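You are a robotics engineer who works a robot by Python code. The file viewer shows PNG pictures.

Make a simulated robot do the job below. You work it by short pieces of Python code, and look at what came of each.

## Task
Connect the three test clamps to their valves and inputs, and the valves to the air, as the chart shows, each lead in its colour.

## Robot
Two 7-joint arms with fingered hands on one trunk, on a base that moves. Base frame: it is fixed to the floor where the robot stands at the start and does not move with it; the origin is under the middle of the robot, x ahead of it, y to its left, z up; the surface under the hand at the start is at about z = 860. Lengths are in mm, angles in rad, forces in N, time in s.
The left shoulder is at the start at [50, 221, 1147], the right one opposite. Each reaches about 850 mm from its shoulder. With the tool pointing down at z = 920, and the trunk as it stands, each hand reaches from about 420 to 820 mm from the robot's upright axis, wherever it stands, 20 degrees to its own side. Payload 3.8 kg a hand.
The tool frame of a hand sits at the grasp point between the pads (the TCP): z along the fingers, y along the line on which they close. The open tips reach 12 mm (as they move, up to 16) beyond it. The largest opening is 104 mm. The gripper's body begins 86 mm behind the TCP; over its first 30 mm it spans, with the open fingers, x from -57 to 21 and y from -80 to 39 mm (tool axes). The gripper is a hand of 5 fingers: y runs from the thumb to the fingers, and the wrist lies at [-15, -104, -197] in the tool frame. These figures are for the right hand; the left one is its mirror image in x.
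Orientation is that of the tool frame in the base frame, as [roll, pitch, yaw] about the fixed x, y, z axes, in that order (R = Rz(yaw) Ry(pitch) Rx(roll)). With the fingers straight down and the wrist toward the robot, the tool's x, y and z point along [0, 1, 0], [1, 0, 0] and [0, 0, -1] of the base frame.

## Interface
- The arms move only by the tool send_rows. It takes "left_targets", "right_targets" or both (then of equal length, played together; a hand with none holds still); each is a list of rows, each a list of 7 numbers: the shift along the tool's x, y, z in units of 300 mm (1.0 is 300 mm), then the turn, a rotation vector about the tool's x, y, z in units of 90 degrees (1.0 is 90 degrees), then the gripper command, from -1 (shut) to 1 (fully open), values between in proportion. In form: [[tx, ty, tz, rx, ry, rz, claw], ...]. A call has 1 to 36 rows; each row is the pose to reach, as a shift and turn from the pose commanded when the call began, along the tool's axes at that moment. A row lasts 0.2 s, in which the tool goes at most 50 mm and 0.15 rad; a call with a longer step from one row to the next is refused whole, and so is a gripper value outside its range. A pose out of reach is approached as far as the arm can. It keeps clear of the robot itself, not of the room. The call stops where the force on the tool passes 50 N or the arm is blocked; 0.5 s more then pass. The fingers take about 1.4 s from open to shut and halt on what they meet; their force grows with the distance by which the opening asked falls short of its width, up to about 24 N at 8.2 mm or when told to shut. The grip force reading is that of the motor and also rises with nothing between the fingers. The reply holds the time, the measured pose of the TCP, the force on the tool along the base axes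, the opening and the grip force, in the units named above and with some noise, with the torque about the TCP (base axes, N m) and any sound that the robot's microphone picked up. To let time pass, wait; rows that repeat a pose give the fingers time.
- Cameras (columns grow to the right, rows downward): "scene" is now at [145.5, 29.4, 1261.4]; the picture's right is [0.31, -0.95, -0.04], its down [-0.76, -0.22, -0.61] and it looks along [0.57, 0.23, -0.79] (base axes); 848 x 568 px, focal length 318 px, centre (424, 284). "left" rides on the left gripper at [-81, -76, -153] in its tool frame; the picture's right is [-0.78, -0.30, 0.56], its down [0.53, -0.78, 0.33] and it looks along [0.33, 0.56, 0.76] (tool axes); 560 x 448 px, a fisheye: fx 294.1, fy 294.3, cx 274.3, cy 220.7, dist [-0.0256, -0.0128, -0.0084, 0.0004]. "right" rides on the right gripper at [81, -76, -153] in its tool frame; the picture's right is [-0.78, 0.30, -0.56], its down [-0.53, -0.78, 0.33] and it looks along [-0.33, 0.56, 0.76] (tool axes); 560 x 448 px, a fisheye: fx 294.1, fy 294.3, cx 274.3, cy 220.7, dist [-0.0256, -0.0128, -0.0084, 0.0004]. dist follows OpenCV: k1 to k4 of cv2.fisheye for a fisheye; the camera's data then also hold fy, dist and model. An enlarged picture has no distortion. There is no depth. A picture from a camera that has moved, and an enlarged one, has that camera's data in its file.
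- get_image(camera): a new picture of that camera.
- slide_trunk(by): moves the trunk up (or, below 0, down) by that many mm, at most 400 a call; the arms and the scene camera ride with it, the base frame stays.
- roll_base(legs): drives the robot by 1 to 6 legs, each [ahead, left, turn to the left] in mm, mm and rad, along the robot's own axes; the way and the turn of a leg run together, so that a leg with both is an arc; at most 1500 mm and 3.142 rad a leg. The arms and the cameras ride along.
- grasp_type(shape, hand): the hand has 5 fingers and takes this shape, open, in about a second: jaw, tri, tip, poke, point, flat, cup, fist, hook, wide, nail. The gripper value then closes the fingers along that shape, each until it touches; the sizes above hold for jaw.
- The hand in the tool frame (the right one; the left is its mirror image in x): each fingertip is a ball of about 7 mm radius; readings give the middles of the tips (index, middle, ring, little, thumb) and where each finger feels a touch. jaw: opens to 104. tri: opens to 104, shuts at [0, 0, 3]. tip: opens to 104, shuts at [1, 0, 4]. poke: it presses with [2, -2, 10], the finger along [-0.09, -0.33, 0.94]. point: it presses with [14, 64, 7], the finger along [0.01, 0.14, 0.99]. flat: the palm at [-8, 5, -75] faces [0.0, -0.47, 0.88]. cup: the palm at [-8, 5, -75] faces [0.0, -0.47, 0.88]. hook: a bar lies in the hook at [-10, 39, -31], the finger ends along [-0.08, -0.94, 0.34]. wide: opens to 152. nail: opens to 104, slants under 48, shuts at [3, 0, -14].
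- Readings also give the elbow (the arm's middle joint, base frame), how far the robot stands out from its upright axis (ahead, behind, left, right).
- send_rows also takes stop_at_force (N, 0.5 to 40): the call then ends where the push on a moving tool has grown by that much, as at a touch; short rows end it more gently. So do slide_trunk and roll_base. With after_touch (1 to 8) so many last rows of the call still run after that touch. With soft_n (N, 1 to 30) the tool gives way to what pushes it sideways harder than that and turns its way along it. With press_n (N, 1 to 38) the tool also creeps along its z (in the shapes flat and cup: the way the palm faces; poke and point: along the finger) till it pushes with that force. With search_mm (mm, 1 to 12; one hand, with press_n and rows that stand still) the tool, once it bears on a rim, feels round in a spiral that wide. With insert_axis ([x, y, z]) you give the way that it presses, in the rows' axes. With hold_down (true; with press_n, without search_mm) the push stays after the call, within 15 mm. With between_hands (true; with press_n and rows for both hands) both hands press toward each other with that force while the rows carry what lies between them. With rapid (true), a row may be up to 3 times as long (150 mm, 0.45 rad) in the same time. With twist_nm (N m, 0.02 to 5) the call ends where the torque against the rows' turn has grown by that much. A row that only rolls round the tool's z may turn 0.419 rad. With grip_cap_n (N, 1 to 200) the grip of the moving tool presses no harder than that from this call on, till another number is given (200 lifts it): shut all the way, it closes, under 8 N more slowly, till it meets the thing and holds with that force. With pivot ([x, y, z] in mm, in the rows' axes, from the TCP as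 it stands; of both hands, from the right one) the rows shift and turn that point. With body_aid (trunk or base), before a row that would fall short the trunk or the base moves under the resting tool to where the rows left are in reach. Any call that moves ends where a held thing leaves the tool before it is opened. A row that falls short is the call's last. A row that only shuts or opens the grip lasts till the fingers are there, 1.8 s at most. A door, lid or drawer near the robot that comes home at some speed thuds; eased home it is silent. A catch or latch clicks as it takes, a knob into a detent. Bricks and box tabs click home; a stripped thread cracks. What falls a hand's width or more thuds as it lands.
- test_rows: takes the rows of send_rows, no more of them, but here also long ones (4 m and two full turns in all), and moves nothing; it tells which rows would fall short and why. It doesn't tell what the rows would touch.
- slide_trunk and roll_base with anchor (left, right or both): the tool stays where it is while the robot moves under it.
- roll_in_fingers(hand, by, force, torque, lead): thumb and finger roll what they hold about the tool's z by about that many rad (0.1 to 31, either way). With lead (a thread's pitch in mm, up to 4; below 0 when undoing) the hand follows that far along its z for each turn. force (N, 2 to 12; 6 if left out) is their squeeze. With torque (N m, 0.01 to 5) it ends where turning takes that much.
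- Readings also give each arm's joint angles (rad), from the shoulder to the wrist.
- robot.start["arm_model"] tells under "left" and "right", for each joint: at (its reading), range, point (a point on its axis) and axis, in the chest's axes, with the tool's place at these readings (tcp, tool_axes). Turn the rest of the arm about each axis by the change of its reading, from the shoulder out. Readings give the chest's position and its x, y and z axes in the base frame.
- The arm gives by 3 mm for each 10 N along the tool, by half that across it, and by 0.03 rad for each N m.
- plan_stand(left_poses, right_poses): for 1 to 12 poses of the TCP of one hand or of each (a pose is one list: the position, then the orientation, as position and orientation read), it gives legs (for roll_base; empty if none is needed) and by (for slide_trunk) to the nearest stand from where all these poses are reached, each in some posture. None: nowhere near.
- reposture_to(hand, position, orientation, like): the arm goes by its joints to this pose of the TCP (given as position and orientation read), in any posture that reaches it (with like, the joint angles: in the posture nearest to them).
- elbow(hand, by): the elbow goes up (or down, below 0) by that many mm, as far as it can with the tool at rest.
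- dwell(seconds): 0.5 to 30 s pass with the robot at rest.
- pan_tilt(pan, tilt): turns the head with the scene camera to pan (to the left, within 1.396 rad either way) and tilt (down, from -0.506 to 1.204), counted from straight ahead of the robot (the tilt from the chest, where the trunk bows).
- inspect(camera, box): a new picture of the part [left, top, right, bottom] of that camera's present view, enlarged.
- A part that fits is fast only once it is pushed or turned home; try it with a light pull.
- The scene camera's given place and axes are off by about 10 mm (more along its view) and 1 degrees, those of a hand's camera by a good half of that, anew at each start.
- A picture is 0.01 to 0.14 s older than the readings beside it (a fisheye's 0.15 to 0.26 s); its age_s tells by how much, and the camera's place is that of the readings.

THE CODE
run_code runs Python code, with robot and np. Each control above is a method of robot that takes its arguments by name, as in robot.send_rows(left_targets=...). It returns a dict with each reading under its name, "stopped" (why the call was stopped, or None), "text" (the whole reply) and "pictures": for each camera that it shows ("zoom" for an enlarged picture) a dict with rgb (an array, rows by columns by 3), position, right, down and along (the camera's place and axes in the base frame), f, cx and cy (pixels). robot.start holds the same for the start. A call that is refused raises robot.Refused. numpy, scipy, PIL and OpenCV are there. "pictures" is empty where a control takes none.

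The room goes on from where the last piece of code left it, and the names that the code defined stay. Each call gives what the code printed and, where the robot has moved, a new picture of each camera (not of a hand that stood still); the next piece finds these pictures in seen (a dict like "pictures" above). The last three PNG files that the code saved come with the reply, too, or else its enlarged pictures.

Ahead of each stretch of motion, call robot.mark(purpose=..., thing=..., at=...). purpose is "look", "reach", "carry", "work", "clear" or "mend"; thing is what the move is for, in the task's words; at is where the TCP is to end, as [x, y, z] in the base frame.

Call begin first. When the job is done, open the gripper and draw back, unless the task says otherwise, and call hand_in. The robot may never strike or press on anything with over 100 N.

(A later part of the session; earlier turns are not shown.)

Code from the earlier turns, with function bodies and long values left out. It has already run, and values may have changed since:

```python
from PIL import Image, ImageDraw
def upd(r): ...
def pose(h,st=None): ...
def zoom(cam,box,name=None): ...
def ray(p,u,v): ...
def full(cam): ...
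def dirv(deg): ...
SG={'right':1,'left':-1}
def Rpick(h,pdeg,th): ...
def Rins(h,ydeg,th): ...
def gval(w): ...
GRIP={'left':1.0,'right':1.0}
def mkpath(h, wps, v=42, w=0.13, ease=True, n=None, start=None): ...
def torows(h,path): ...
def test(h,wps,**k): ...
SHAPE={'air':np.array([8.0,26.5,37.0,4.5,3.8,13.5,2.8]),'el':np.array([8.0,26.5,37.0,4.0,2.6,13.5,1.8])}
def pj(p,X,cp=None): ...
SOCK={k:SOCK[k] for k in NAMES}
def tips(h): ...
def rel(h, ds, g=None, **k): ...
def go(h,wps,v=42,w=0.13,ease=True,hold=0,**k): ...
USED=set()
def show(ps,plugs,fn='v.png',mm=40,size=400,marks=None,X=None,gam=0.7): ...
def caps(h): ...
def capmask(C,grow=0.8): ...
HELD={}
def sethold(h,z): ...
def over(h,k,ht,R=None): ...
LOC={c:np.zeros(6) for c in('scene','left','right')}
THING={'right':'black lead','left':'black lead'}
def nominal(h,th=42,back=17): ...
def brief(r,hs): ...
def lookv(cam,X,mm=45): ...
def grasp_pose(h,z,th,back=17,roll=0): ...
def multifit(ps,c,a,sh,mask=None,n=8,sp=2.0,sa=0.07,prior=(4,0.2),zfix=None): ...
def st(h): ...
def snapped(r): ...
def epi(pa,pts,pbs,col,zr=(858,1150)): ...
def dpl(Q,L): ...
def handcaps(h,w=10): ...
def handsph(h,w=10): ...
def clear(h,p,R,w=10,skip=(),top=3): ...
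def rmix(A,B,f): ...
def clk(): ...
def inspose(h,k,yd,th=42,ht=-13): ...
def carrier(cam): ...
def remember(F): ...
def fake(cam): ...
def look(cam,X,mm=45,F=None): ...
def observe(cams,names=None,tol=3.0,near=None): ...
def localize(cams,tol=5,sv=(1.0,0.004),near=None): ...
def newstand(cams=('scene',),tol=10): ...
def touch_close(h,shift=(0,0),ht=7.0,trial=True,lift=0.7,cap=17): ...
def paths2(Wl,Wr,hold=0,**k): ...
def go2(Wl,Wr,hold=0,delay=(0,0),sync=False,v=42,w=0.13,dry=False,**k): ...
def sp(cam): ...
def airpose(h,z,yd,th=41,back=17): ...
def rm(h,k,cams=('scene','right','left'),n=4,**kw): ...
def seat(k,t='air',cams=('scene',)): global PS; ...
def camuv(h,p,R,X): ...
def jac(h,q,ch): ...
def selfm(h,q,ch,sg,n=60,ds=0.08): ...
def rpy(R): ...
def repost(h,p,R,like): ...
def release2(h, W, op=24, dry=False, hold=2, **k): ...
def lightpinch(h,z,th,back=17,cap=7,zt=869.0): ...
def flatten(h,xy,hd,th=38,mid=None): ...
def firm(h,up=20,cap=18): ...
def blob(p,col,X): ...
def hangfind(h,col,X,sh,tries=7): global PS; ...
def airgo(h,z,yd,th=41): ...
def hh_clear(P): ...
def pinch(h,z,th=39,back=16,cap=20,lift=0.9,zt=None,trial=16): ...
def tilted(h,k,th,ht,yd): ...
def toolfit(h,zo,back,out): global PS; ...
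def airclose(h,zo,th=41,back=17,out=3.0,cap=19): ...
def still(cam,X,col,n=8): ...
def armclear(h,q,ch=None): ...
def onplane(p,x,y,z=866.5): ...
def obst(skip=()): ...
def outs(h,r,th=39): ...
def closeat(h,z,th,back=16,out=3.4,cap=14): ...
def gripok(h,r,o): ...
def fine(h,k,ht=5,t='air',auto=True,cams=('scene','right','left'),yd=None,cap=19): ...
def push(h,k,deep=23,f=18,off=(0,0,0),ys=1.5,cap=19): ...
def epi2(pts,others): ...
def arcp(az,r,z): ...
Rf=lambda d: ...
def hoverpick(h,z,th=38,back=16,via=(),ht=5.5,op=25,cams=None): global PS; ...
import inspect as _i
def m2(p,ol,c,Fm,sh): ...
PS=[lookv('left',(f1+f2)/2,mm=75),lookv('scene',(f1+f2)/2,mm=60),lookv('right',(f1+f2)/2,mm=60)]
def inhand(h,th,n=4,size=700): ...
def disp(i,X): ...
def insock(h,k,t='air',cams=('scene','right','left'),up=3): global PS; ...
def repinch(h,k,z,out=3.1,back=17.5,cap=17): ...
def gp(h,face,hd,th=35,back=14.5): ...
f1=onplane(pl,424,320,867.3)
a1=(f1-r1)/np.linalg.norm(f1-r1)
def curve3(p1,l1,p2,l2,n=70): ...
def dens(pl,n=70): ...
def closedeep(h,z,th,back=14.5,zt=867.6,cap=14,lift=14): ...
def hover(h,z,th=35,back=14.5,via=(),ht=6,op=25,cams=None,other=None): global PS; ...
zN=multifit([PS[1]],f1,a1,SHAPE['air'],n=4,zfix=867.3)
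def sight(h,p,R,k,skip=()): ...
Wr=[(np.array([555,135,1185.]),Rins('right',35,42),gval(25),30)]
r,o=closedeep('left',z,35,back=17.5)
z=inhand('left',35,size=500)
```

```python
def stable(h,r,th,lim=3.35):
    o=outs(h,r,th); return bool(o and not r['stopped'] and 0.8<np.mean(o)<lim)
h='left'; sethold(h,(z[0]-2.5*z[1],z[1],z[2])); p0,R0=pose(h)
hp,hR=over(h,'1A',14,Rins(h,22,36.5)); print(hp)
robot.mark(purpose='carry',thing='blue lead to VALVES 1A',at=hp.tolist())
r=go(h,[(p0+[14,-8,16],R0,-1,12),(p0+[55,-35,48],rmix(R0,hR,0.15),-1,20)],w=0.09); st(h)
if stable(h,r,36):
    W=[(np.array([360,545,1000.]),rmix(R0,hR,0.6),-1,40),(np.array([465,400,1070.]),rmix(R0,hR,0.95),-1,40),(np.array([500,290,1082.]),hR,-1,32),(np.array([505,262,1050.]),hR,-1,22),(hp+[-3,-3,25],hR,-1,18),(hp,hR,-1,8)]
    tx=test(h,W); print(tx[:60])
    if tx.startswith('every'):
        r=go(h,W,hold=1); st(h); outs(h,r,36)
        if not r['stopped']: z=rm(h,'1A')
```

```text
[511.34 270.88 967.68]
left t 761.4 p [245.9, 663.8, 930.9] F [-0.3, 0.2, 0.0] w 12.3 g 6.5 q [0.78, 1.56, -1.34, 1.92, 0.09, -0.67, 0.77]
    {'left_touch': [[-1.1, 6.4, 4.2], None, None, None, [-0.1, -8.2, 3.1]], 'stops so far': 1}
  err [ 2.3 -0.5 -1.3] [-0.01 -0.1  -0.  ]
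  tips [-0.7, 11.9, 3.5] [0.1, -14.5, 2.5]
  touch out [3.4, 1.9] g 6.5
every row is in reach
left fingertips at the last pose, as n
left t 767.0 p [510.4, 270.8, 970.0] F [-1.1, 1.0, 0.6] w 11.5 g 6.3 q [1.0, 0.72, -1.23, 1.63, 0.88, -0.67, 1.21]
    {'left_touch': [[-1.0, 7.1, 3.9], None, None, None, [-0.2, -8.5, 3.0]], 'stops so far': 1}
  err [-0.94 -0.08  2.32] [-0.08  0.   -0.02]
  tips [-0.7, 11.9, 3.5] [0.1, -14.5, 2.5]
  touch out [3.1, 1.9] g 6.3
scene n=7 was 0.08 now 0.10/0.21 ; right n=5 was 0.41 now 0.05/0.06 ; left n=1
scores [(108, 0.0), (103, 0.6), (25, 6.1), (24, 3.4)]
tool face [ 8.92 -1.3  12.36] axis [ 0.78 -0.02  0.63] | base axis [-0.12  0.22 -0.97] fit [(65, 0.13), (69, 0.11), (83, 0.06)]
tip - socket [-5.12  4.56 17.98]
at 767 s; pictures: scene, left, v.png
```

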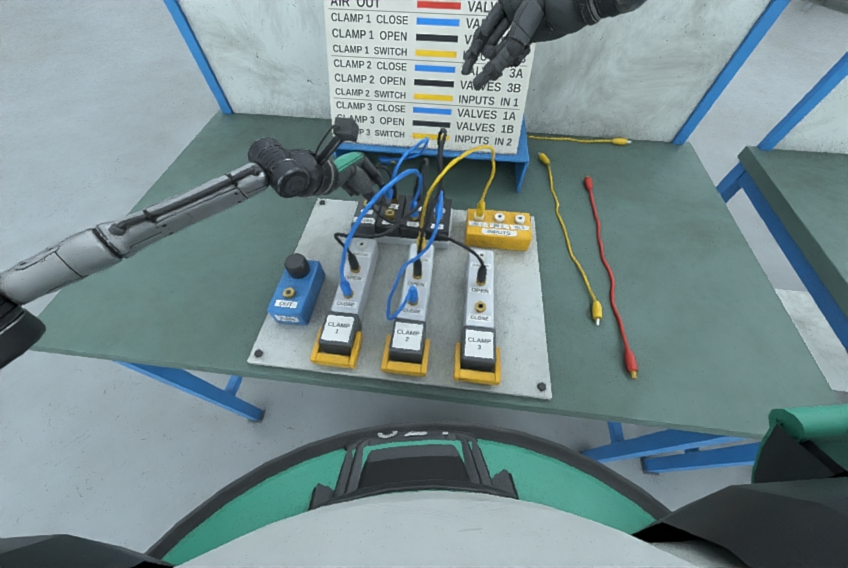

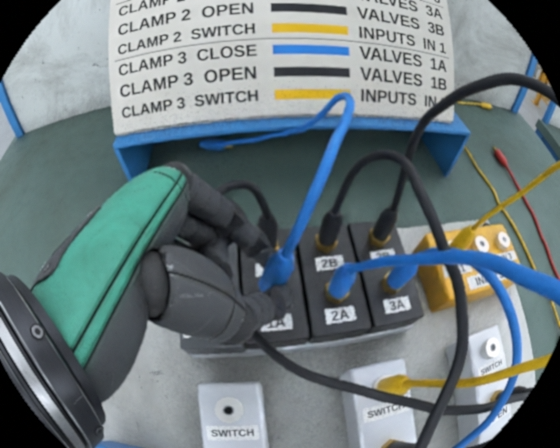

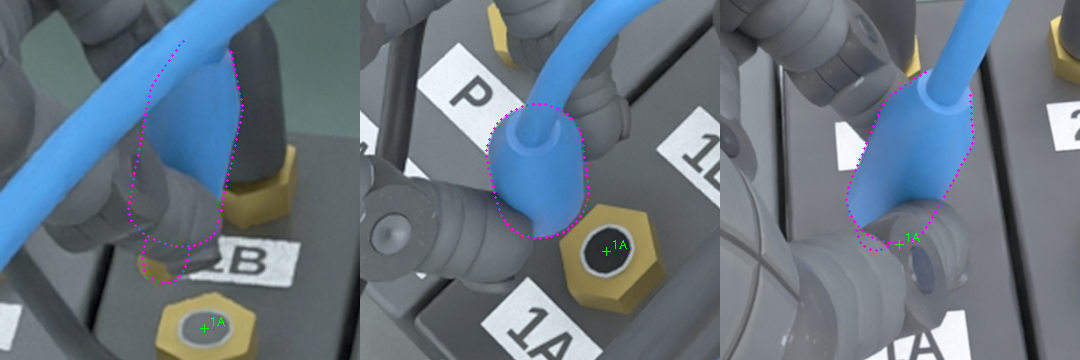

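```python
robot.mark(purpose='carry',thing='blue lead to VALVES 1A',at=over(h,'1A',5)[0].tolist())
r=fine('left','1A',cams=('scene','right','left')); clk()
```

```text
{'1B': ('i', 10), 'nutP': ('k', 13), 'O3-1B': ('i', 18)}
left t 768.8 p [511.8, 274.1, 955.3] F [-0.8, 0.4, -0.2] w 11.5 g 6.1 q [0.9, 0.76, -1.23, 1.55, 1.12, -0.34, 1.05]
    {'left_touch': [[-1.5, 6.7, 3.8], None, None, None, [-0.2, -7.5, 2.8]], 'stops so far': 1}
  err [-0.39  1.63 -1.64] [ 0.11  0.23 -0.06]
  tips [-0.7, 11.9, 3.5] [0.1, -14.5, 2.5]
  touch out [3.6, 1.9] g 6.1
scene n=6 was 0.11 now 0.10/0.13 ; right n=5 was 0.31 now 0.09/0.29 ; left n=1
scores [(165, 0.0), (165, 0.2), (165, 0.0), (160, 0.1)]
tool face [ 8.53 -1.99 11.07] axis [ 0.8  -0.04  0.6 ] | base axis [-0.03  0.02 -1.  ] fit [(90, 0.0), (90, 0.06), (85, 0.07)]
tip - socket [-1.82  2.39  4.47]
tilt 2.3 good True
left t 770.5 p [512.8, 270.1, 946.8] F [1.1, -0.4, 4.1] w 10.6 g 11.7 q [0.88, 0.74, -1.25, 1.52, 1.17, -0.26, 1.0]
    {'left_touch': [[-0.6, 7.1, 4.1], None, None, None, [-1.4, -8.4, 3.1]], 'stops so far': 1}
  tip-socket by reading [ 0.17 -2.45 -3.92]
left t 772.5 p [512.2, 271.1, 938.5] F [-1.3, 2.5, 16.6] w 10.1 g 14.0 q [0.87, 0.74, -1.26, 1.49, 1.21, -0.22, 0.96]
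    {'left_touch': [[-6.7, 7.0, 4.0], None, None, None, [-4.2, -7.9, 3.5]], 'stops so far': 1}
  tip-socket by reading [ -0.15  -1.58 -12.2 ] HEARD None torque [0.01, -0.03, -0.03]
  tips [-7.3, 11.0, 5.0] [-2.9, -13.3, 2.9]
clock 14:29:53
at 772 s; pictures: scene, left, w.png, v.png
```

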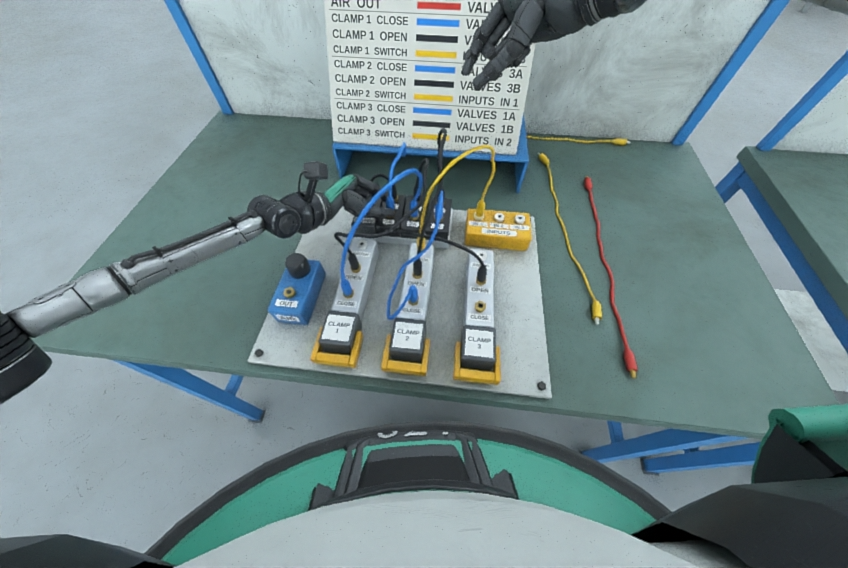

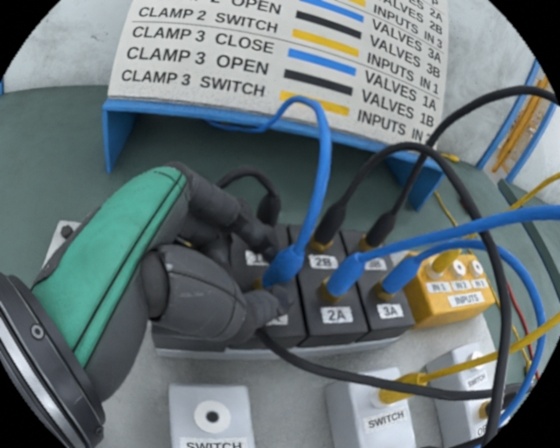

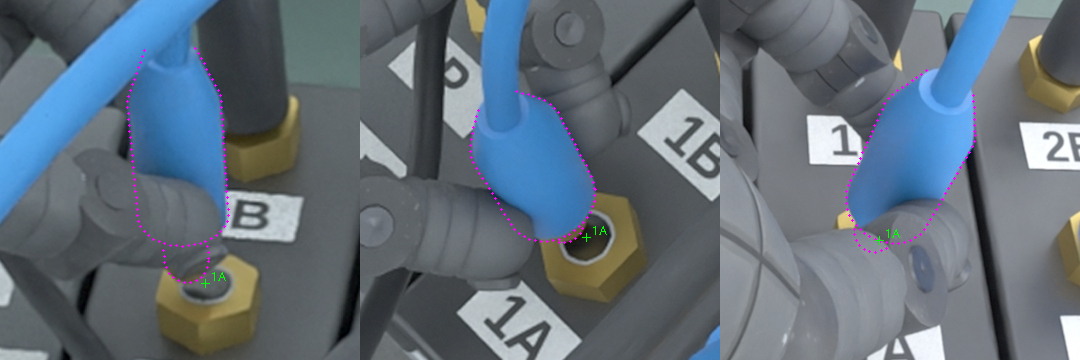

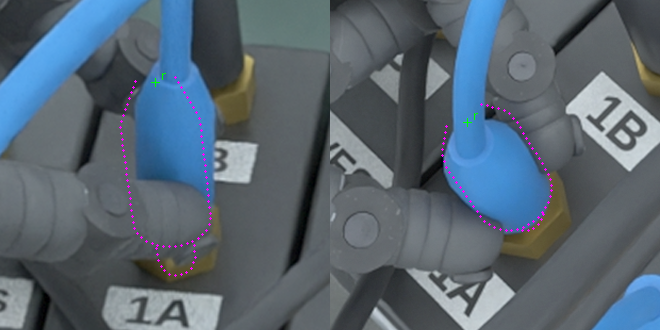

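```python
n_=dirv(112)
r=rel(h,[n_*l-[0,0,d] for l,d in ((1,0.5),(2,1.5),(2.5,3),(2.8,4.5),(3,6))],stop_at_force=8); print('HEARD',r.get('heard')); st(h); outs(h,r,52)
if snapped(r): USED.add('1A')
z=insock('left','1A',up=1,cams=('scene','right'))
```

```text
left t 773.7 p [512.0, 272.6, 931.6] F [-1.7, -1.0, 15.9] w 10.2 g 14.0 q [0.9, 0.74, -1.31, 1.47, 1.26, -0.19, 0.92]
    {'left_touch': [[-5.9, 8.0, 3.2], None, None, [49.5, 9.3, -42.8], [-4.1, -7.6, 3.5]], 'heard': 'snap', 'stops so far': 1}
HEARD snap
  tips [-7.3, 11.0, 5.0] [-4.6, -12.8, 3.2]
  touch out [6.2, 5.3] g 14.0
scores [(101, 0.0), (101, 0.0), (100, 0.1), (58, 3.3)]
face-sock [ 0.51 -0.2  -0.93] axis [ 0.01  0.03 -1.  ] [(75, 0.0), (74, 0.04)]
at 774 s; pictures: scene, left, v.png
```

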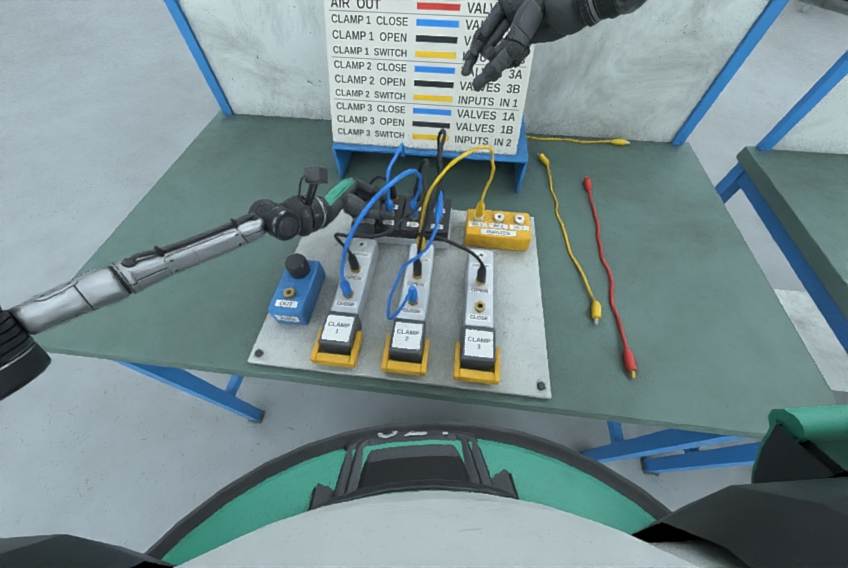

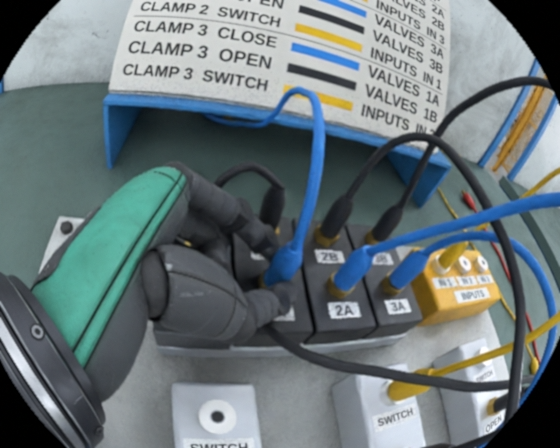

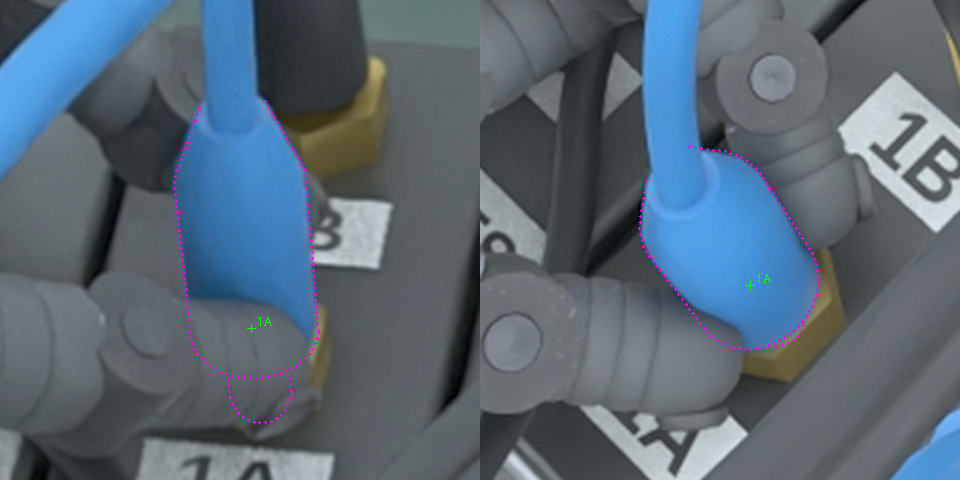

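```python
pr=full('right'); Image.fromarray(np.asarray(pr['rgb'])).resize((1120,896)).save('a.png')
ps=zoom('scene',[320,120,470,220]); Image.fromarray(np.asarray(ps['rgb'])).save('b.png'); clk()
```

```text
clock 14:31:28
at 774 s; pictures: a.png, b.png
```

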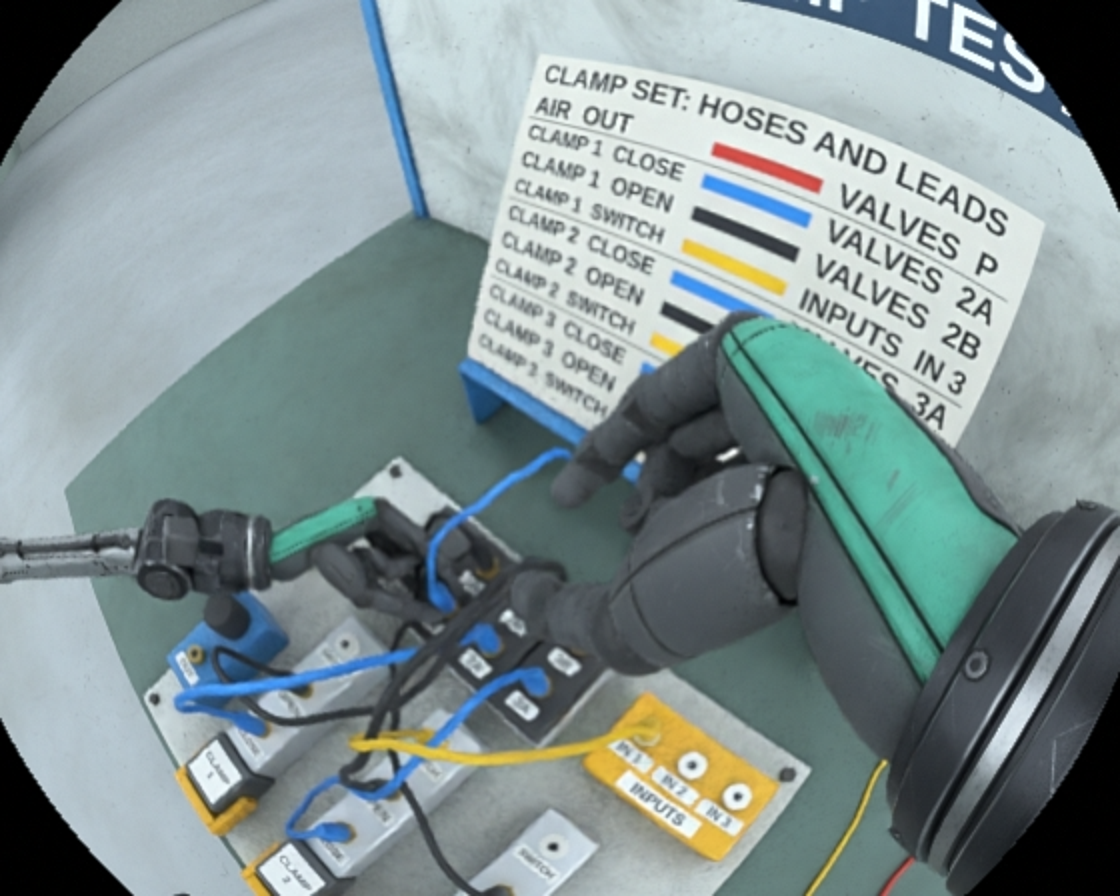

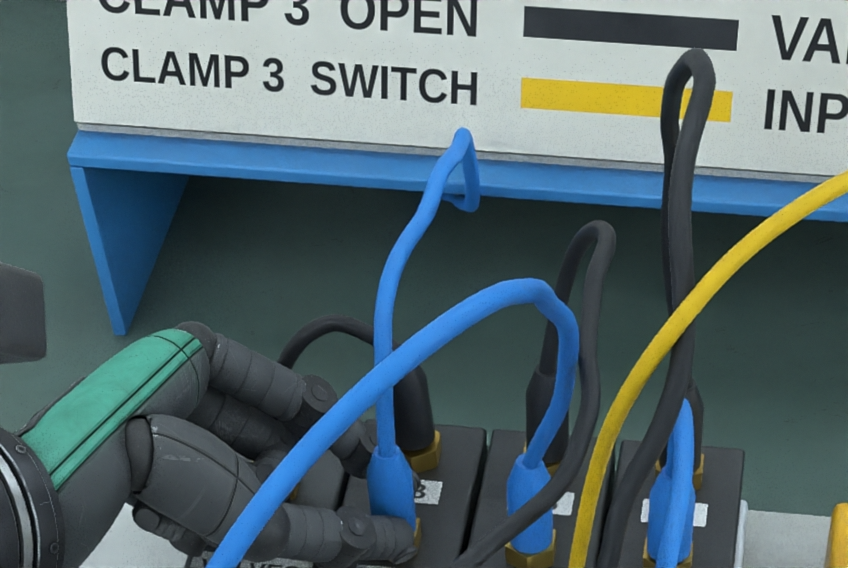

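```python
pl=zoom('left',[170,60,390,280]); pl['bytool']=True; pl['vw']=np.zeros(6); Image.fromarray(np.asarray(pl['rgb'])).save('a.png')
pr=zoom('right',[190,190,320,320]); pr['vw']=LOC['right'].copy(); Image.fromarray(np.asarray(pr['rgb'])).save('c.png'); ps['vw']=LOC['scene'].copy(); print(np.asarray(pl['rgb']).shape)
```

```text
(560, 560, 3)
at 774 s; pictures: a.png, c.png
```

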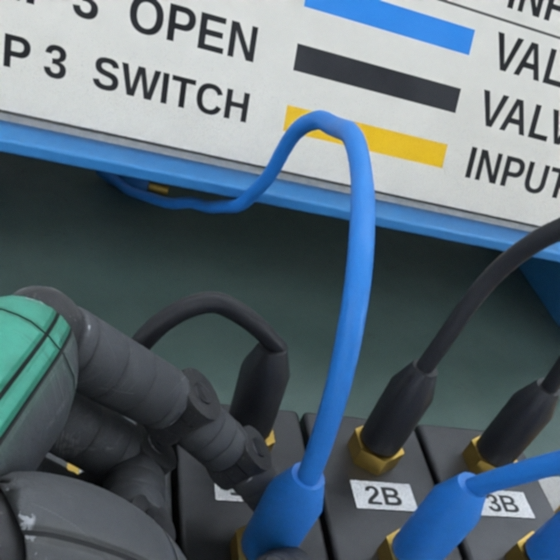

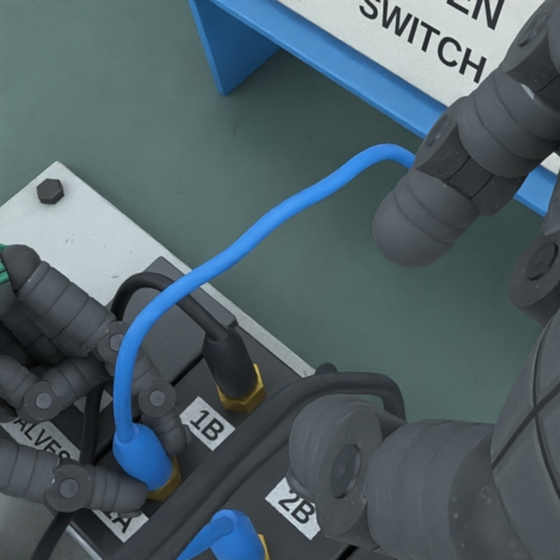

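```python
ll=[(311,478),(330,410),(352,310),(362,230),(360,165),(345,130),(318,120),(292,135),(270,175),(245,203)]
lr=[(126,435),(122,390),(128,345),(155,308),(200,275),(240,250),(280,212),(330,185),(375,153),(400,152),(412,160)]
ls=[(386,452),(384,370),(386,290),(402,250),(430,205),(442,170),(463,135),(470,165),(470,207)]
X,e=curve3(ps,ls,pl,ll); print(e,np.round(X[::2]).astype(int).tolist(),np.linalg.norm(np.diff(X,axis=0),axis=1).sum())
X2,e=curve3(pr,lr,pl,ll[:-1]); print(e,np.round(X2[::2]).astype(int).tolist())
for q in [(245,205),(200,205),(150,198),(112,180),(158,187)]: print(np.round(onplane(pl,*q,864)))
print('leg',onplane(ps,120,333,860),onplane(pr,222,93,860),onplane(pr,280,55,860), 'shelf',onplane(ps,70,160,945),onplane(ps,600,205,945))
```

```text
0.642045673049558 [[509, 266, 962], [514, 267, 976], [519, 268, 987], [525, 269, 997], [533, 270, 1007], [546, 270, 1013], [565, 270, 1014], [589, 271, 1014], [626, 279, 1003], [650, 284, 979], [667, 291, 949]] 218.8790022971631
1.186956182181369 [[512, 266, 961], [516, 267, 975], [521, 268, 989], [527, 269, 1002], [538, 270, 1010], [556, 270, 1013], [573, 270, 1014], [593, 273, 1014], [615, 274, 1008], [642, 283, 993], [659, 286, 969]]
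[833. 282. 864.]
[815. 313. 864.]
[805. 346. 864.]
[814. 373. 864.]
[823. 343. 864.]
leg [651.07 457.39 860.  ] [653.11 457.01 860.  ] [692.33 457.82 860.  ] shelf [651.73 460.11 945.  ] [687.56 243.09 945.  ]
at 774 s; pictures: none, as the robot has not moved
```

```python
h='left'; p0,R0=pose(h); Rf=Rpick(h,12,80)
W=[(p0+[-7,19,16],R0,gval(24),10),(np.array([500,312,1000.]),rmix(R0,Rf,0.08),gval(26),26),(np.array([525,318,1065.]),rmix(R0,Rf,0.5),gval(34),30),(np.array([590,278,1055.]),Rf,gval(40),26),(np.array([600,275,992.]),Rf,gval(40),18)]
tx=test(h,W); print(tx[:100], len(mkpath(h,W)), clear(h,*W[-1][:2],w=40,top=5))
P=mkpath(h,W); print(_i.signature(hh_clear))
if tx.startswith('every'):
    r=release2(h,W,hold=1); print(tips(h))
```

```text
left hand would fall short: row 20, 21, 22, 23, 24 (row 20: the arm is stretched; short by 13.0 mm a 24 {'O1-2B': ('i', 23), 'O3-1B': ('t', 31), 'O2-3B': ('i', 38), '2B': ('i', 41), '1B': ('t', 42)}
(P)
at 774 s; pictures: scene
```

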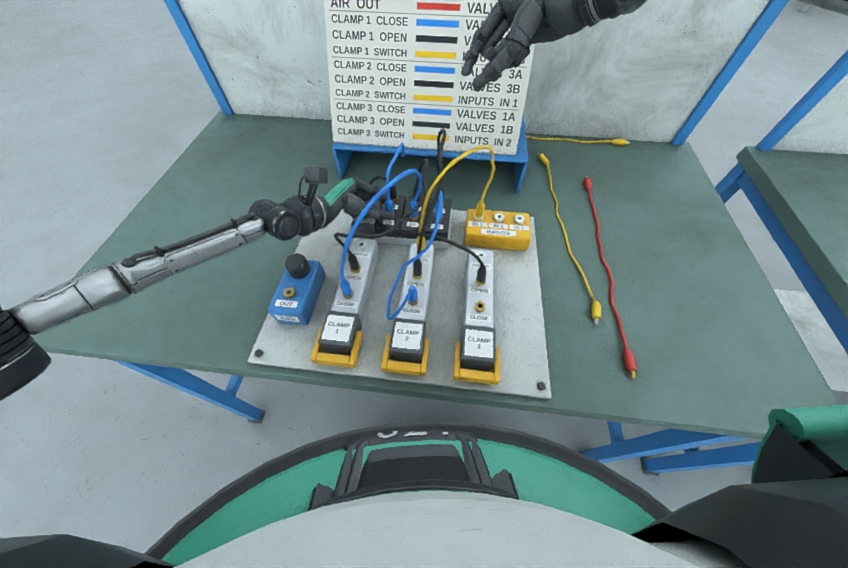

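```python
for hd_,th_ in ((35,68),(45,65),(50,60)):
    Rf=Rpick(h,hd_,th_)
    W=[(p0+[-7,19,16],R0,gval(24),10),(np.array([500,312,1000.]),rmix(R0,Rf,0.08),gval(26),26),(np.array([525,318,1065.]),rmix(R0,Rf,0.5),gval(34),30),(np.array([592,278,1055.]),Rf,gval(42),26),(np.array([603,275,994.]),Rf,gval(42),18)]
    tx=test(h,W); print(hd_,th_,tx[:100], clear(h,*W[-1][:2],w=42,top=5))
    if tx.startswith('every'):
        r=release2(h,W,hold=1); print(tips(h)); break
```

```text
35 68 every row is in reach
left fingertips at the last pose, as now bent (base frame): [[605.0, 263.0, 97 {'O3-1B': ('t', 7), 'O1-2B': ('i', 37), '1B': ('t', 37), 'O2-3B': ('p', 40), 'C1-2A': ('c', 41)}
left t 780.4 p [601.4, 274.5, 993.4] F [-0.4, -0.9, -0.5] w 40.9 g 0.0 q [1.35, 0.31, -1.42, 1.01, 1.48, -0.8, -0.82]
    {'stops so far': 1}
[[619.02 252.85 988.95]
 [586.53 298.56 990.79]]
at 780 s; pictures: scene, left
```

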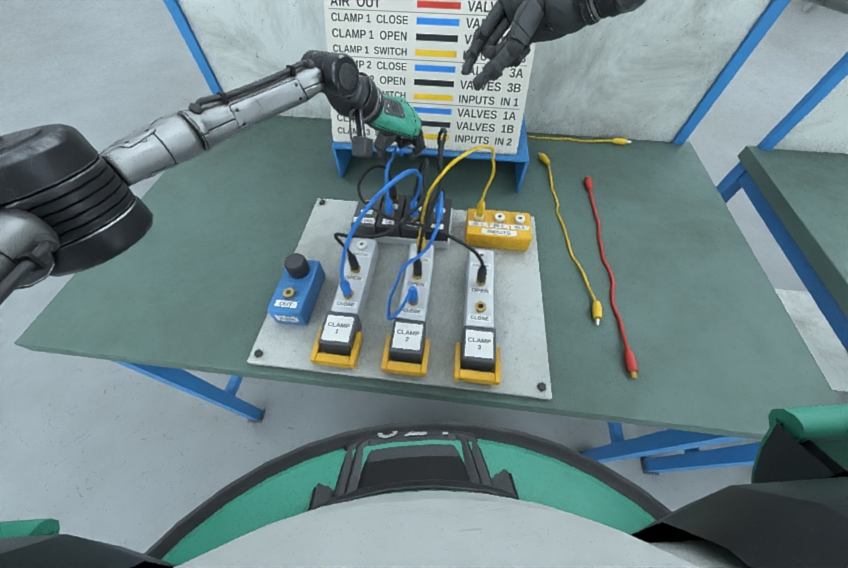

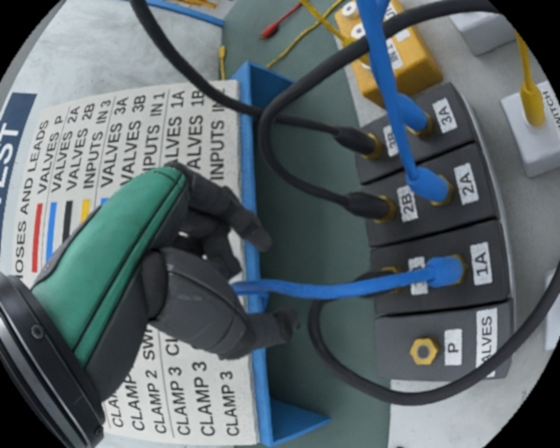

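```python
g_=gval(34)
W=[(np.array([600,335,978.]),Rpick(h,45,68),g_,20),(np.array([575,392,935.]),Rpick(h,60,70),g_,20),(np.array([535,438,903.]),Rpick(h,72,72),g_,18)]
tx=test(h,W); print(tx[:100])
if tx.startswith('every'):
    robot.mark(purpose='mend',thing='blue lead',at=[490,540,880])
    r=go(h,W); print(r.get('heard'),r.get('left_touch'))
```

```text
every row is in reach
left fingertips at the last pose, as now bent (base frame): [[562.0, 431.0, 89
left t 783.4 p [535.3, 437.3, 901.3] F [-1.4, -2.8, 1.2] w 35.5 g 0.2 q [1.21, 0.62, -1.5, 1.18, 1.0, -0.64, 0.0]
    {'stops so far': 1}
  err [ 0.3 -0.7 -1.7] [-0.14 -0.39  0.12]
None None
at 783 s; pictures: scene, left
```

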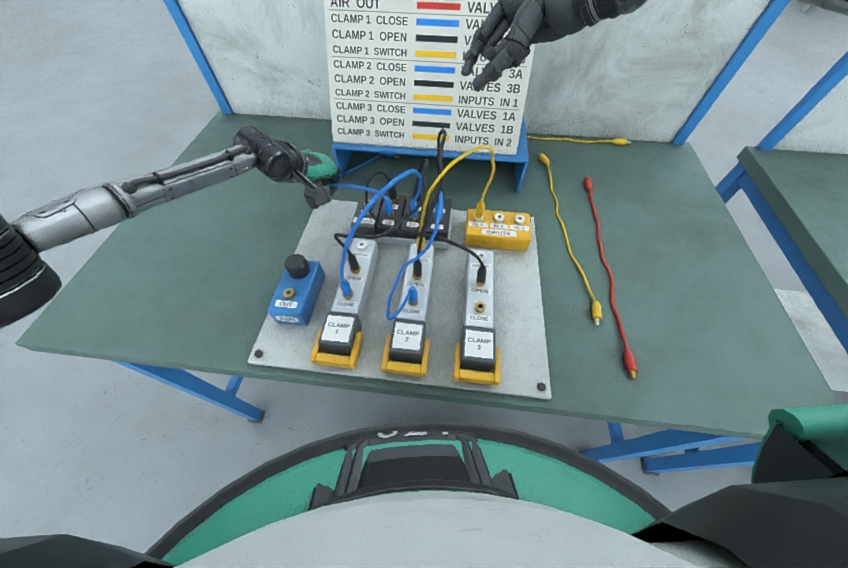

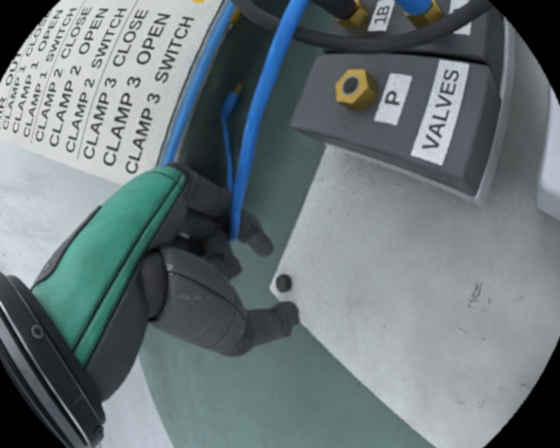

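```python
pl=zoom('left',[160,60,350,290]); pl['bytool']=True; pl['vw']=np.zeros(6); Image.fromarray(np.asarray(pl['rgb'])).save('a.png')
pr=zoom('right',[140,180,290,330]); pr['vw']=LOC['right'].copy(); Image.fromarray(np.asarray(pr['rgb'])).save('c.png')
p_=sp('left'); print([np.round(onplane(p_,*q,865)) for q in [(239,88),(226,115),(224,135),(230,170)]]); clk()
```

```text
[array([774., 350., 865.]), array([774., 389., 865.]), array([753., 410., 865.]), array([701., 435., 865.])]
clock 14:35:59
at 783 s; pictures: a.png, c.png
```

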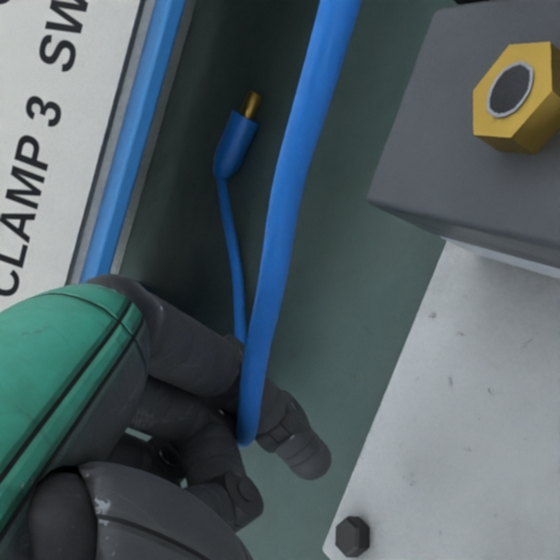

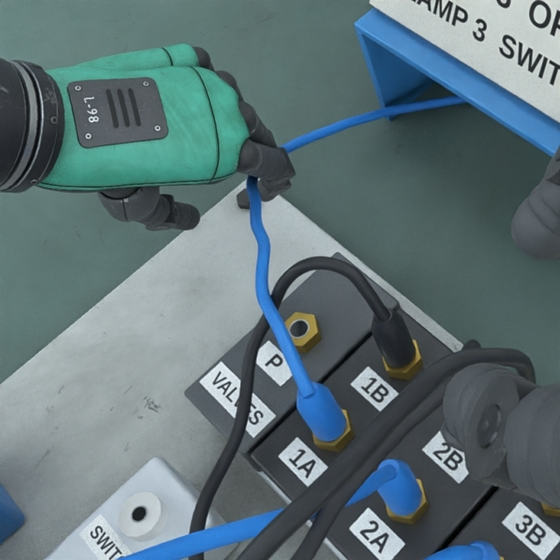

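```python
r=robot.dwell(seconds=0.5); upd(r); print(r['left_ft_force'],r.get('left_touch'),r['left_position'])
ll=[(340,0),(310,120),(285,220),(265,320),(250,400),(246,440)]
lr=[(305,392),(285,345),(265,300),(262,270),(264,245),(254,210),(252,182)]
for q in [(246,440),(265,320),(310,120),(340,0)]:
    o,d=ray(pl,*q); s=np.arange(30,300,1.); X=o+s[:,None]*d; U=np.array([pj(pr,x) for x in X]); e=dpl(U,np.array(lr,float)); print(np.round(X[e.argmin()]),e.min().round(1))
lr2=[(290,148),(330,130),(390,112),(460,100)]
for q in [(241,335),(236,280),(224,210)]:
    o,d=ray(pl,*q); s=np.arange(30,450,1.); X=o+s[:,None]*d; U=np.array([pj(pr,x) for x in X]); e=dpl(U,np.array(lr2,float)); print(np.round(X[e.argmin()]),e.min().round(1))
```

```text
[-1.8, -2.0, 1.5] None [535.1, 437.7, 901.2]
[552. 426. 925.] 10.4
[542. 387. 942.] 0.1
[531. 345. 958.] 0.1
[525. 329. 965.] 1.0
[669. 443. 873.] 0.1
[692. 424. 874.] 3.3
[679. 392. 900.] 19.7
at 784 s; pictures: scene
```

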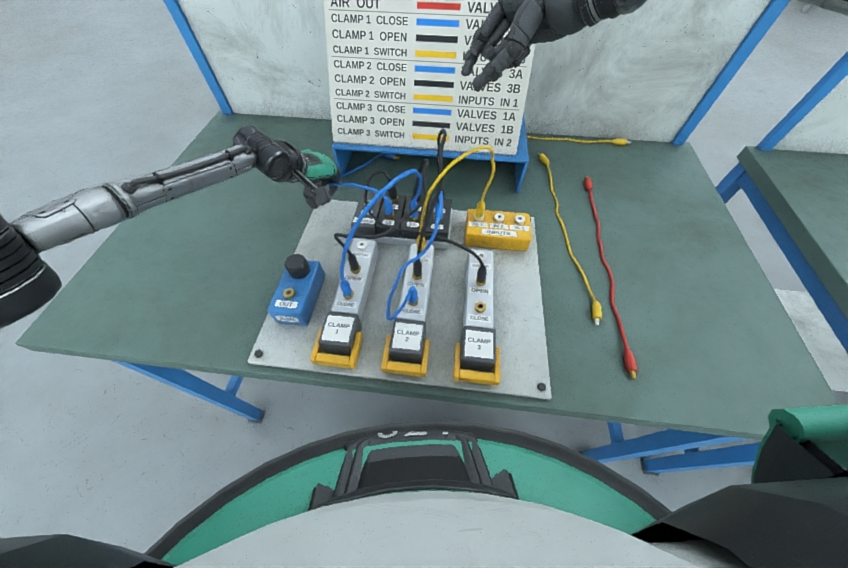

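```python
W=[(np.array([485,475,893.]),Rpick(h,75,72),g_,9),(np.array([478,545,878.]),Rpick(h,70,72),g_,9)]
tx=test(h,W); print(tx[:100])
if tx.startswith('every'):
    r=go(h,W,stop_at_force=3.0); print(r.get('heard'),r.get('left_touch'))
```

```text
every row is in reach
left fingertips at the last pose, as now bent (base frame): [[502.0, 538.0, 87
left t 786.6 p [511.8, 453.2, 899.6] F [-0.8, -3.2, 0.9] w 32.2 g 0.1 q [1.21, 0.72, -1.52, 1.29, 0.97, -0.64, 0.06]
   STOPPED: stopped in row 5 (left hand): the force on the tool changed by as much as was asked; the commanded pose now lies on the row's line, as far along as the tool got {'stops so far': 1}
  err [ 33.8 -91.8  21.6] [0.06 0.02 3.23]
None None
at 787 s; pictures: scene, left
```

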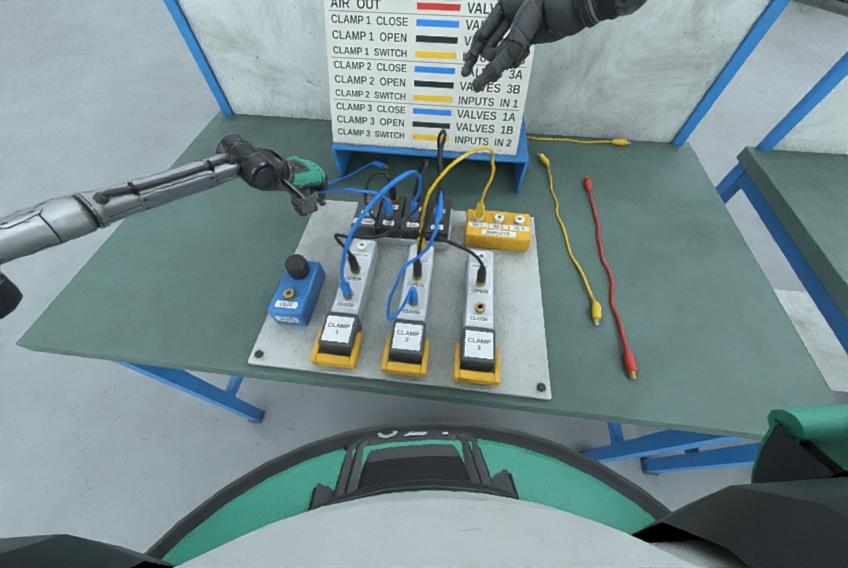

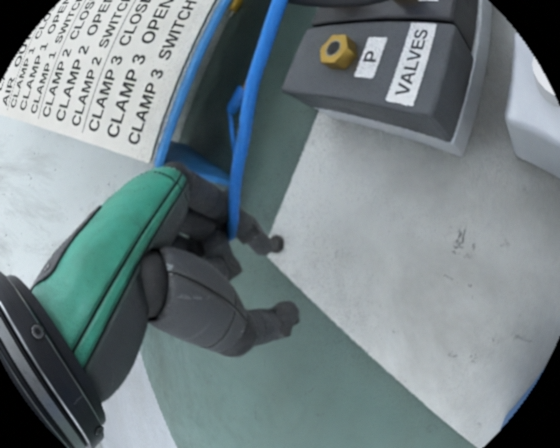

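```python
p0,R0=pose(h); ct=np.array([-4,35,-28.]); c0=p0+R0@ct; A1=SOCK['1A']+[0,0,37]; print(c0,np.linalg.norm(c0-A1))
W=[]
for ang,zc,rr in ((92,935,165),(106,952,165),(120,965,164)):
    W.append((np.r_[(A1+rr*dirv(ang))[:2],zc]-R0@ct,R0,g_,16))
print([np.round(w[0]) for w in W],clear(h,*W[-1][:2],w=34,top=4)); tx=test(h,W); print(tx[:60])
if tx.startswith('every'):
    r=go(h,W,hold=1); print(r.get('heard'),r.get('left_touch'))
    pr=zoom('right',[140,160,310,330]); pr['vw']=LOC['right'].copy(); Image.fromarray(np.asarray(pr['rgb'])).save('c.png')
```

```text
[541.73 431.15 924.96] 169.25331330183107
[array([477., 455., 910.]), array([437., 449., 927.]), array([401., 432., 940.])] {'KNOB': ('t', 30), 'C1-2A': ('c', 72), 'nutOUT': ('t', 84), 'O1-2B': ('c', 85)}
every row is in reach
left fingertips at the last pose, as n
left t 789.4 p [401.8, 433.2, 939.3] F [1.9, -2.1, -0.2] w 34.6 g 0.0 q [1.15, 1.09, -1.47, 1.87, 0.78, -0.78, 0.3]
    {'stops so far': 1}
  err [ 0.95  0.74 -0.34] [ 0.11 -0.03  0.17]
None None
at 790 s; pictures: scene, left, c.png
```

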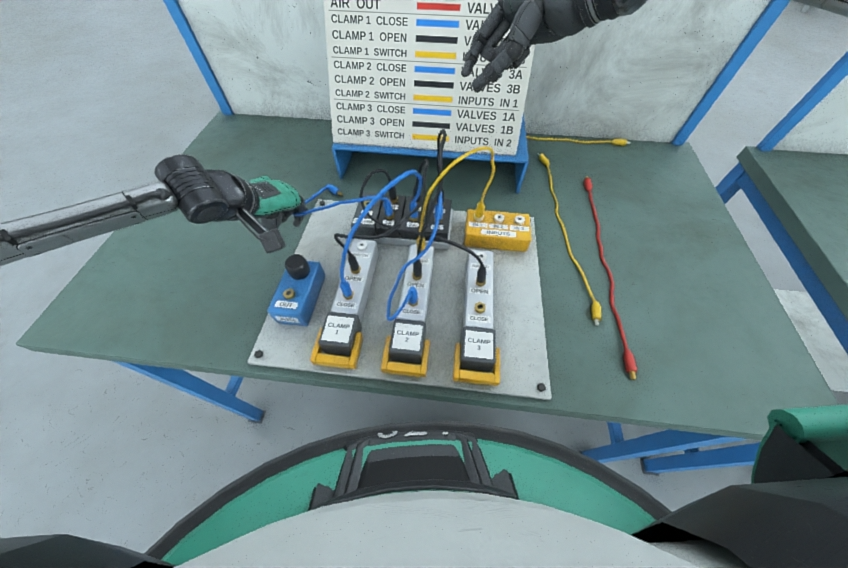

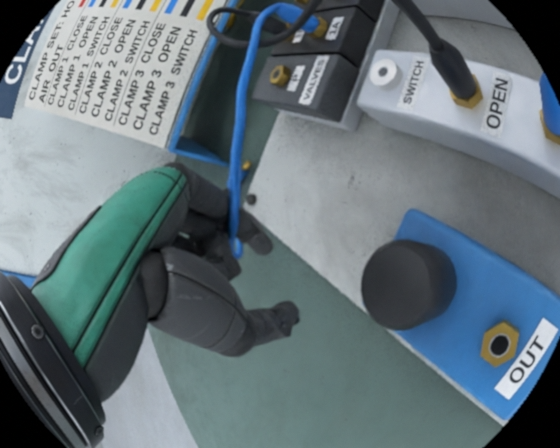

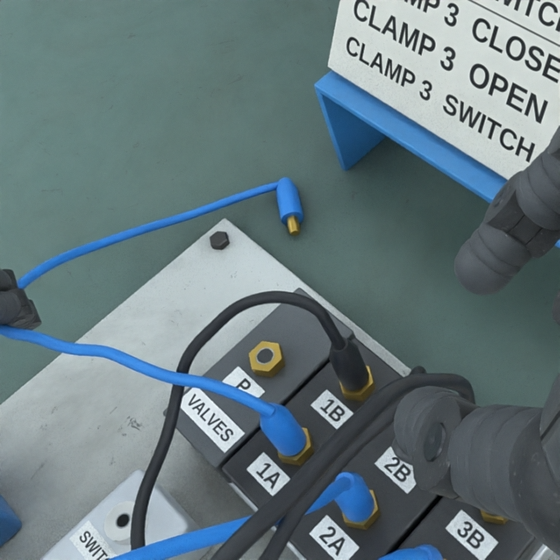

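```python
p0,R0=pose(h); W=[]
for ang,zc in ((133,995),(146,1020)):
    rr=np.sqrt(161**2-(zc-961)**2); W.append((np.r_[(A1+rr*dirv(ang))[:2],zc]-R0@ct,R0,g_,12))
print([np.round(w[0]) for w in W],[clear(h,*w[:2],w=34,top=3) for w in W]); tx=test(h,W); print(tx[:60])
if tx.startswith('every'):
    r=go(h,W,hold=1); print(r.get('heard'),r.get('left_touch'))
    pr=zoom('right',[120,160,290,330]); pr['vw']=LOC['right'].copy(); Image.fromarray(np.asarray(pr['rgb'])).save('c.png'); clk()
```

```text
[array([375., 405., 970.]), array([359., 374., 995.])] [{'KNOB': ('t', 20), 'O1-2B': ('p', 74), 'nutOUT': ('t', 77)}, {'KNOB': ('t', 36), 'O1-2B': ('i', 56), 'O3-1B': ('i', 76)}]
every row is in reach
left fingertips at the last pose, as n
left t 792.3 p [357.5, 375.0, 994.3] F [0.5, 0.3, 0.4] w 31.5 g 0.0 q [1.21, 1.17, -1.44, 2.18, 0.74, -0.98, 0.46]
    {'stops so far': 1}
  err [-1.11  0.85 -0.36] [-0.11  0.03 -0.06]
None None
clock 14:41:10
at 793 s; pictures: scene, left, c.png
```

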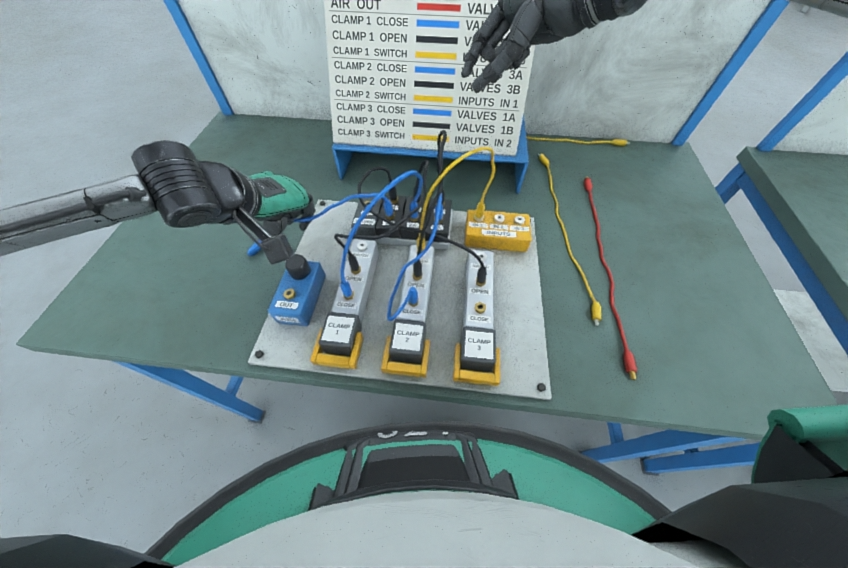

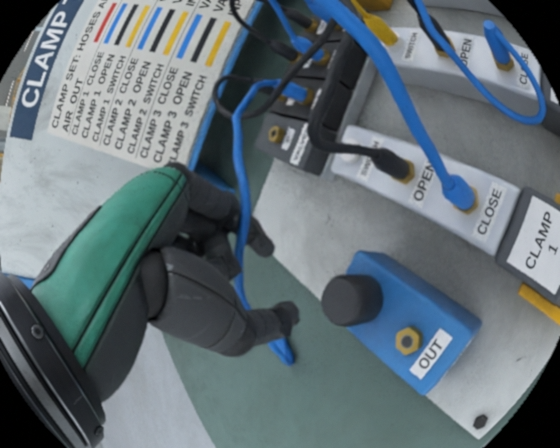

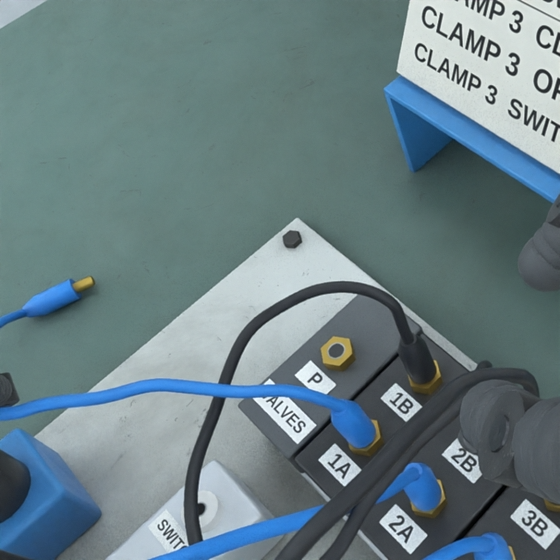

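```python
p0,R0=pose(h)
W=[(p0+[22,2,14],R0,gval(62),14),(p0+[45,18,70],R0,gval(62),24),(np.array([425,480,1065.]),Rpick(h,45,60),gval(40),32),(np.array([425,545,985.]),Rpick(h,22,44),gval(25),32)]
tx=test(h,W); print(tx[:60])
if tx.startswith('every'):
    robot.mark(purpose='reach',thing='blue lead',at=[430,550,872])
    r=go(h,W,hold=1); print(r.get('heard'),r.get('left_touch'))
    pr=zoom('right',[90,150,290,350]); pr['vw']=LOC['right'].copy(); Image.fromarray(np.asarray(pr['rgb'])).save('c.png'); clk()
```

```text
every row is in reach
left fingertips at the last pose, as n
left t 795.9 p [425.1, 545.4, 983.6] F [-0.4, -0.3, 0.1] w 24.0 g 0.1 q [0.96, 1.2, -1.19, 1.48, 2.21, -0.59, -2.09]
    {'stops so far': 1}
  err [ 0.1  0.4 -1.4] [-0.12 -0.18  0.33]
None None
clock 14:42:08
at 796 s; pictures: scene, left, c.png
```

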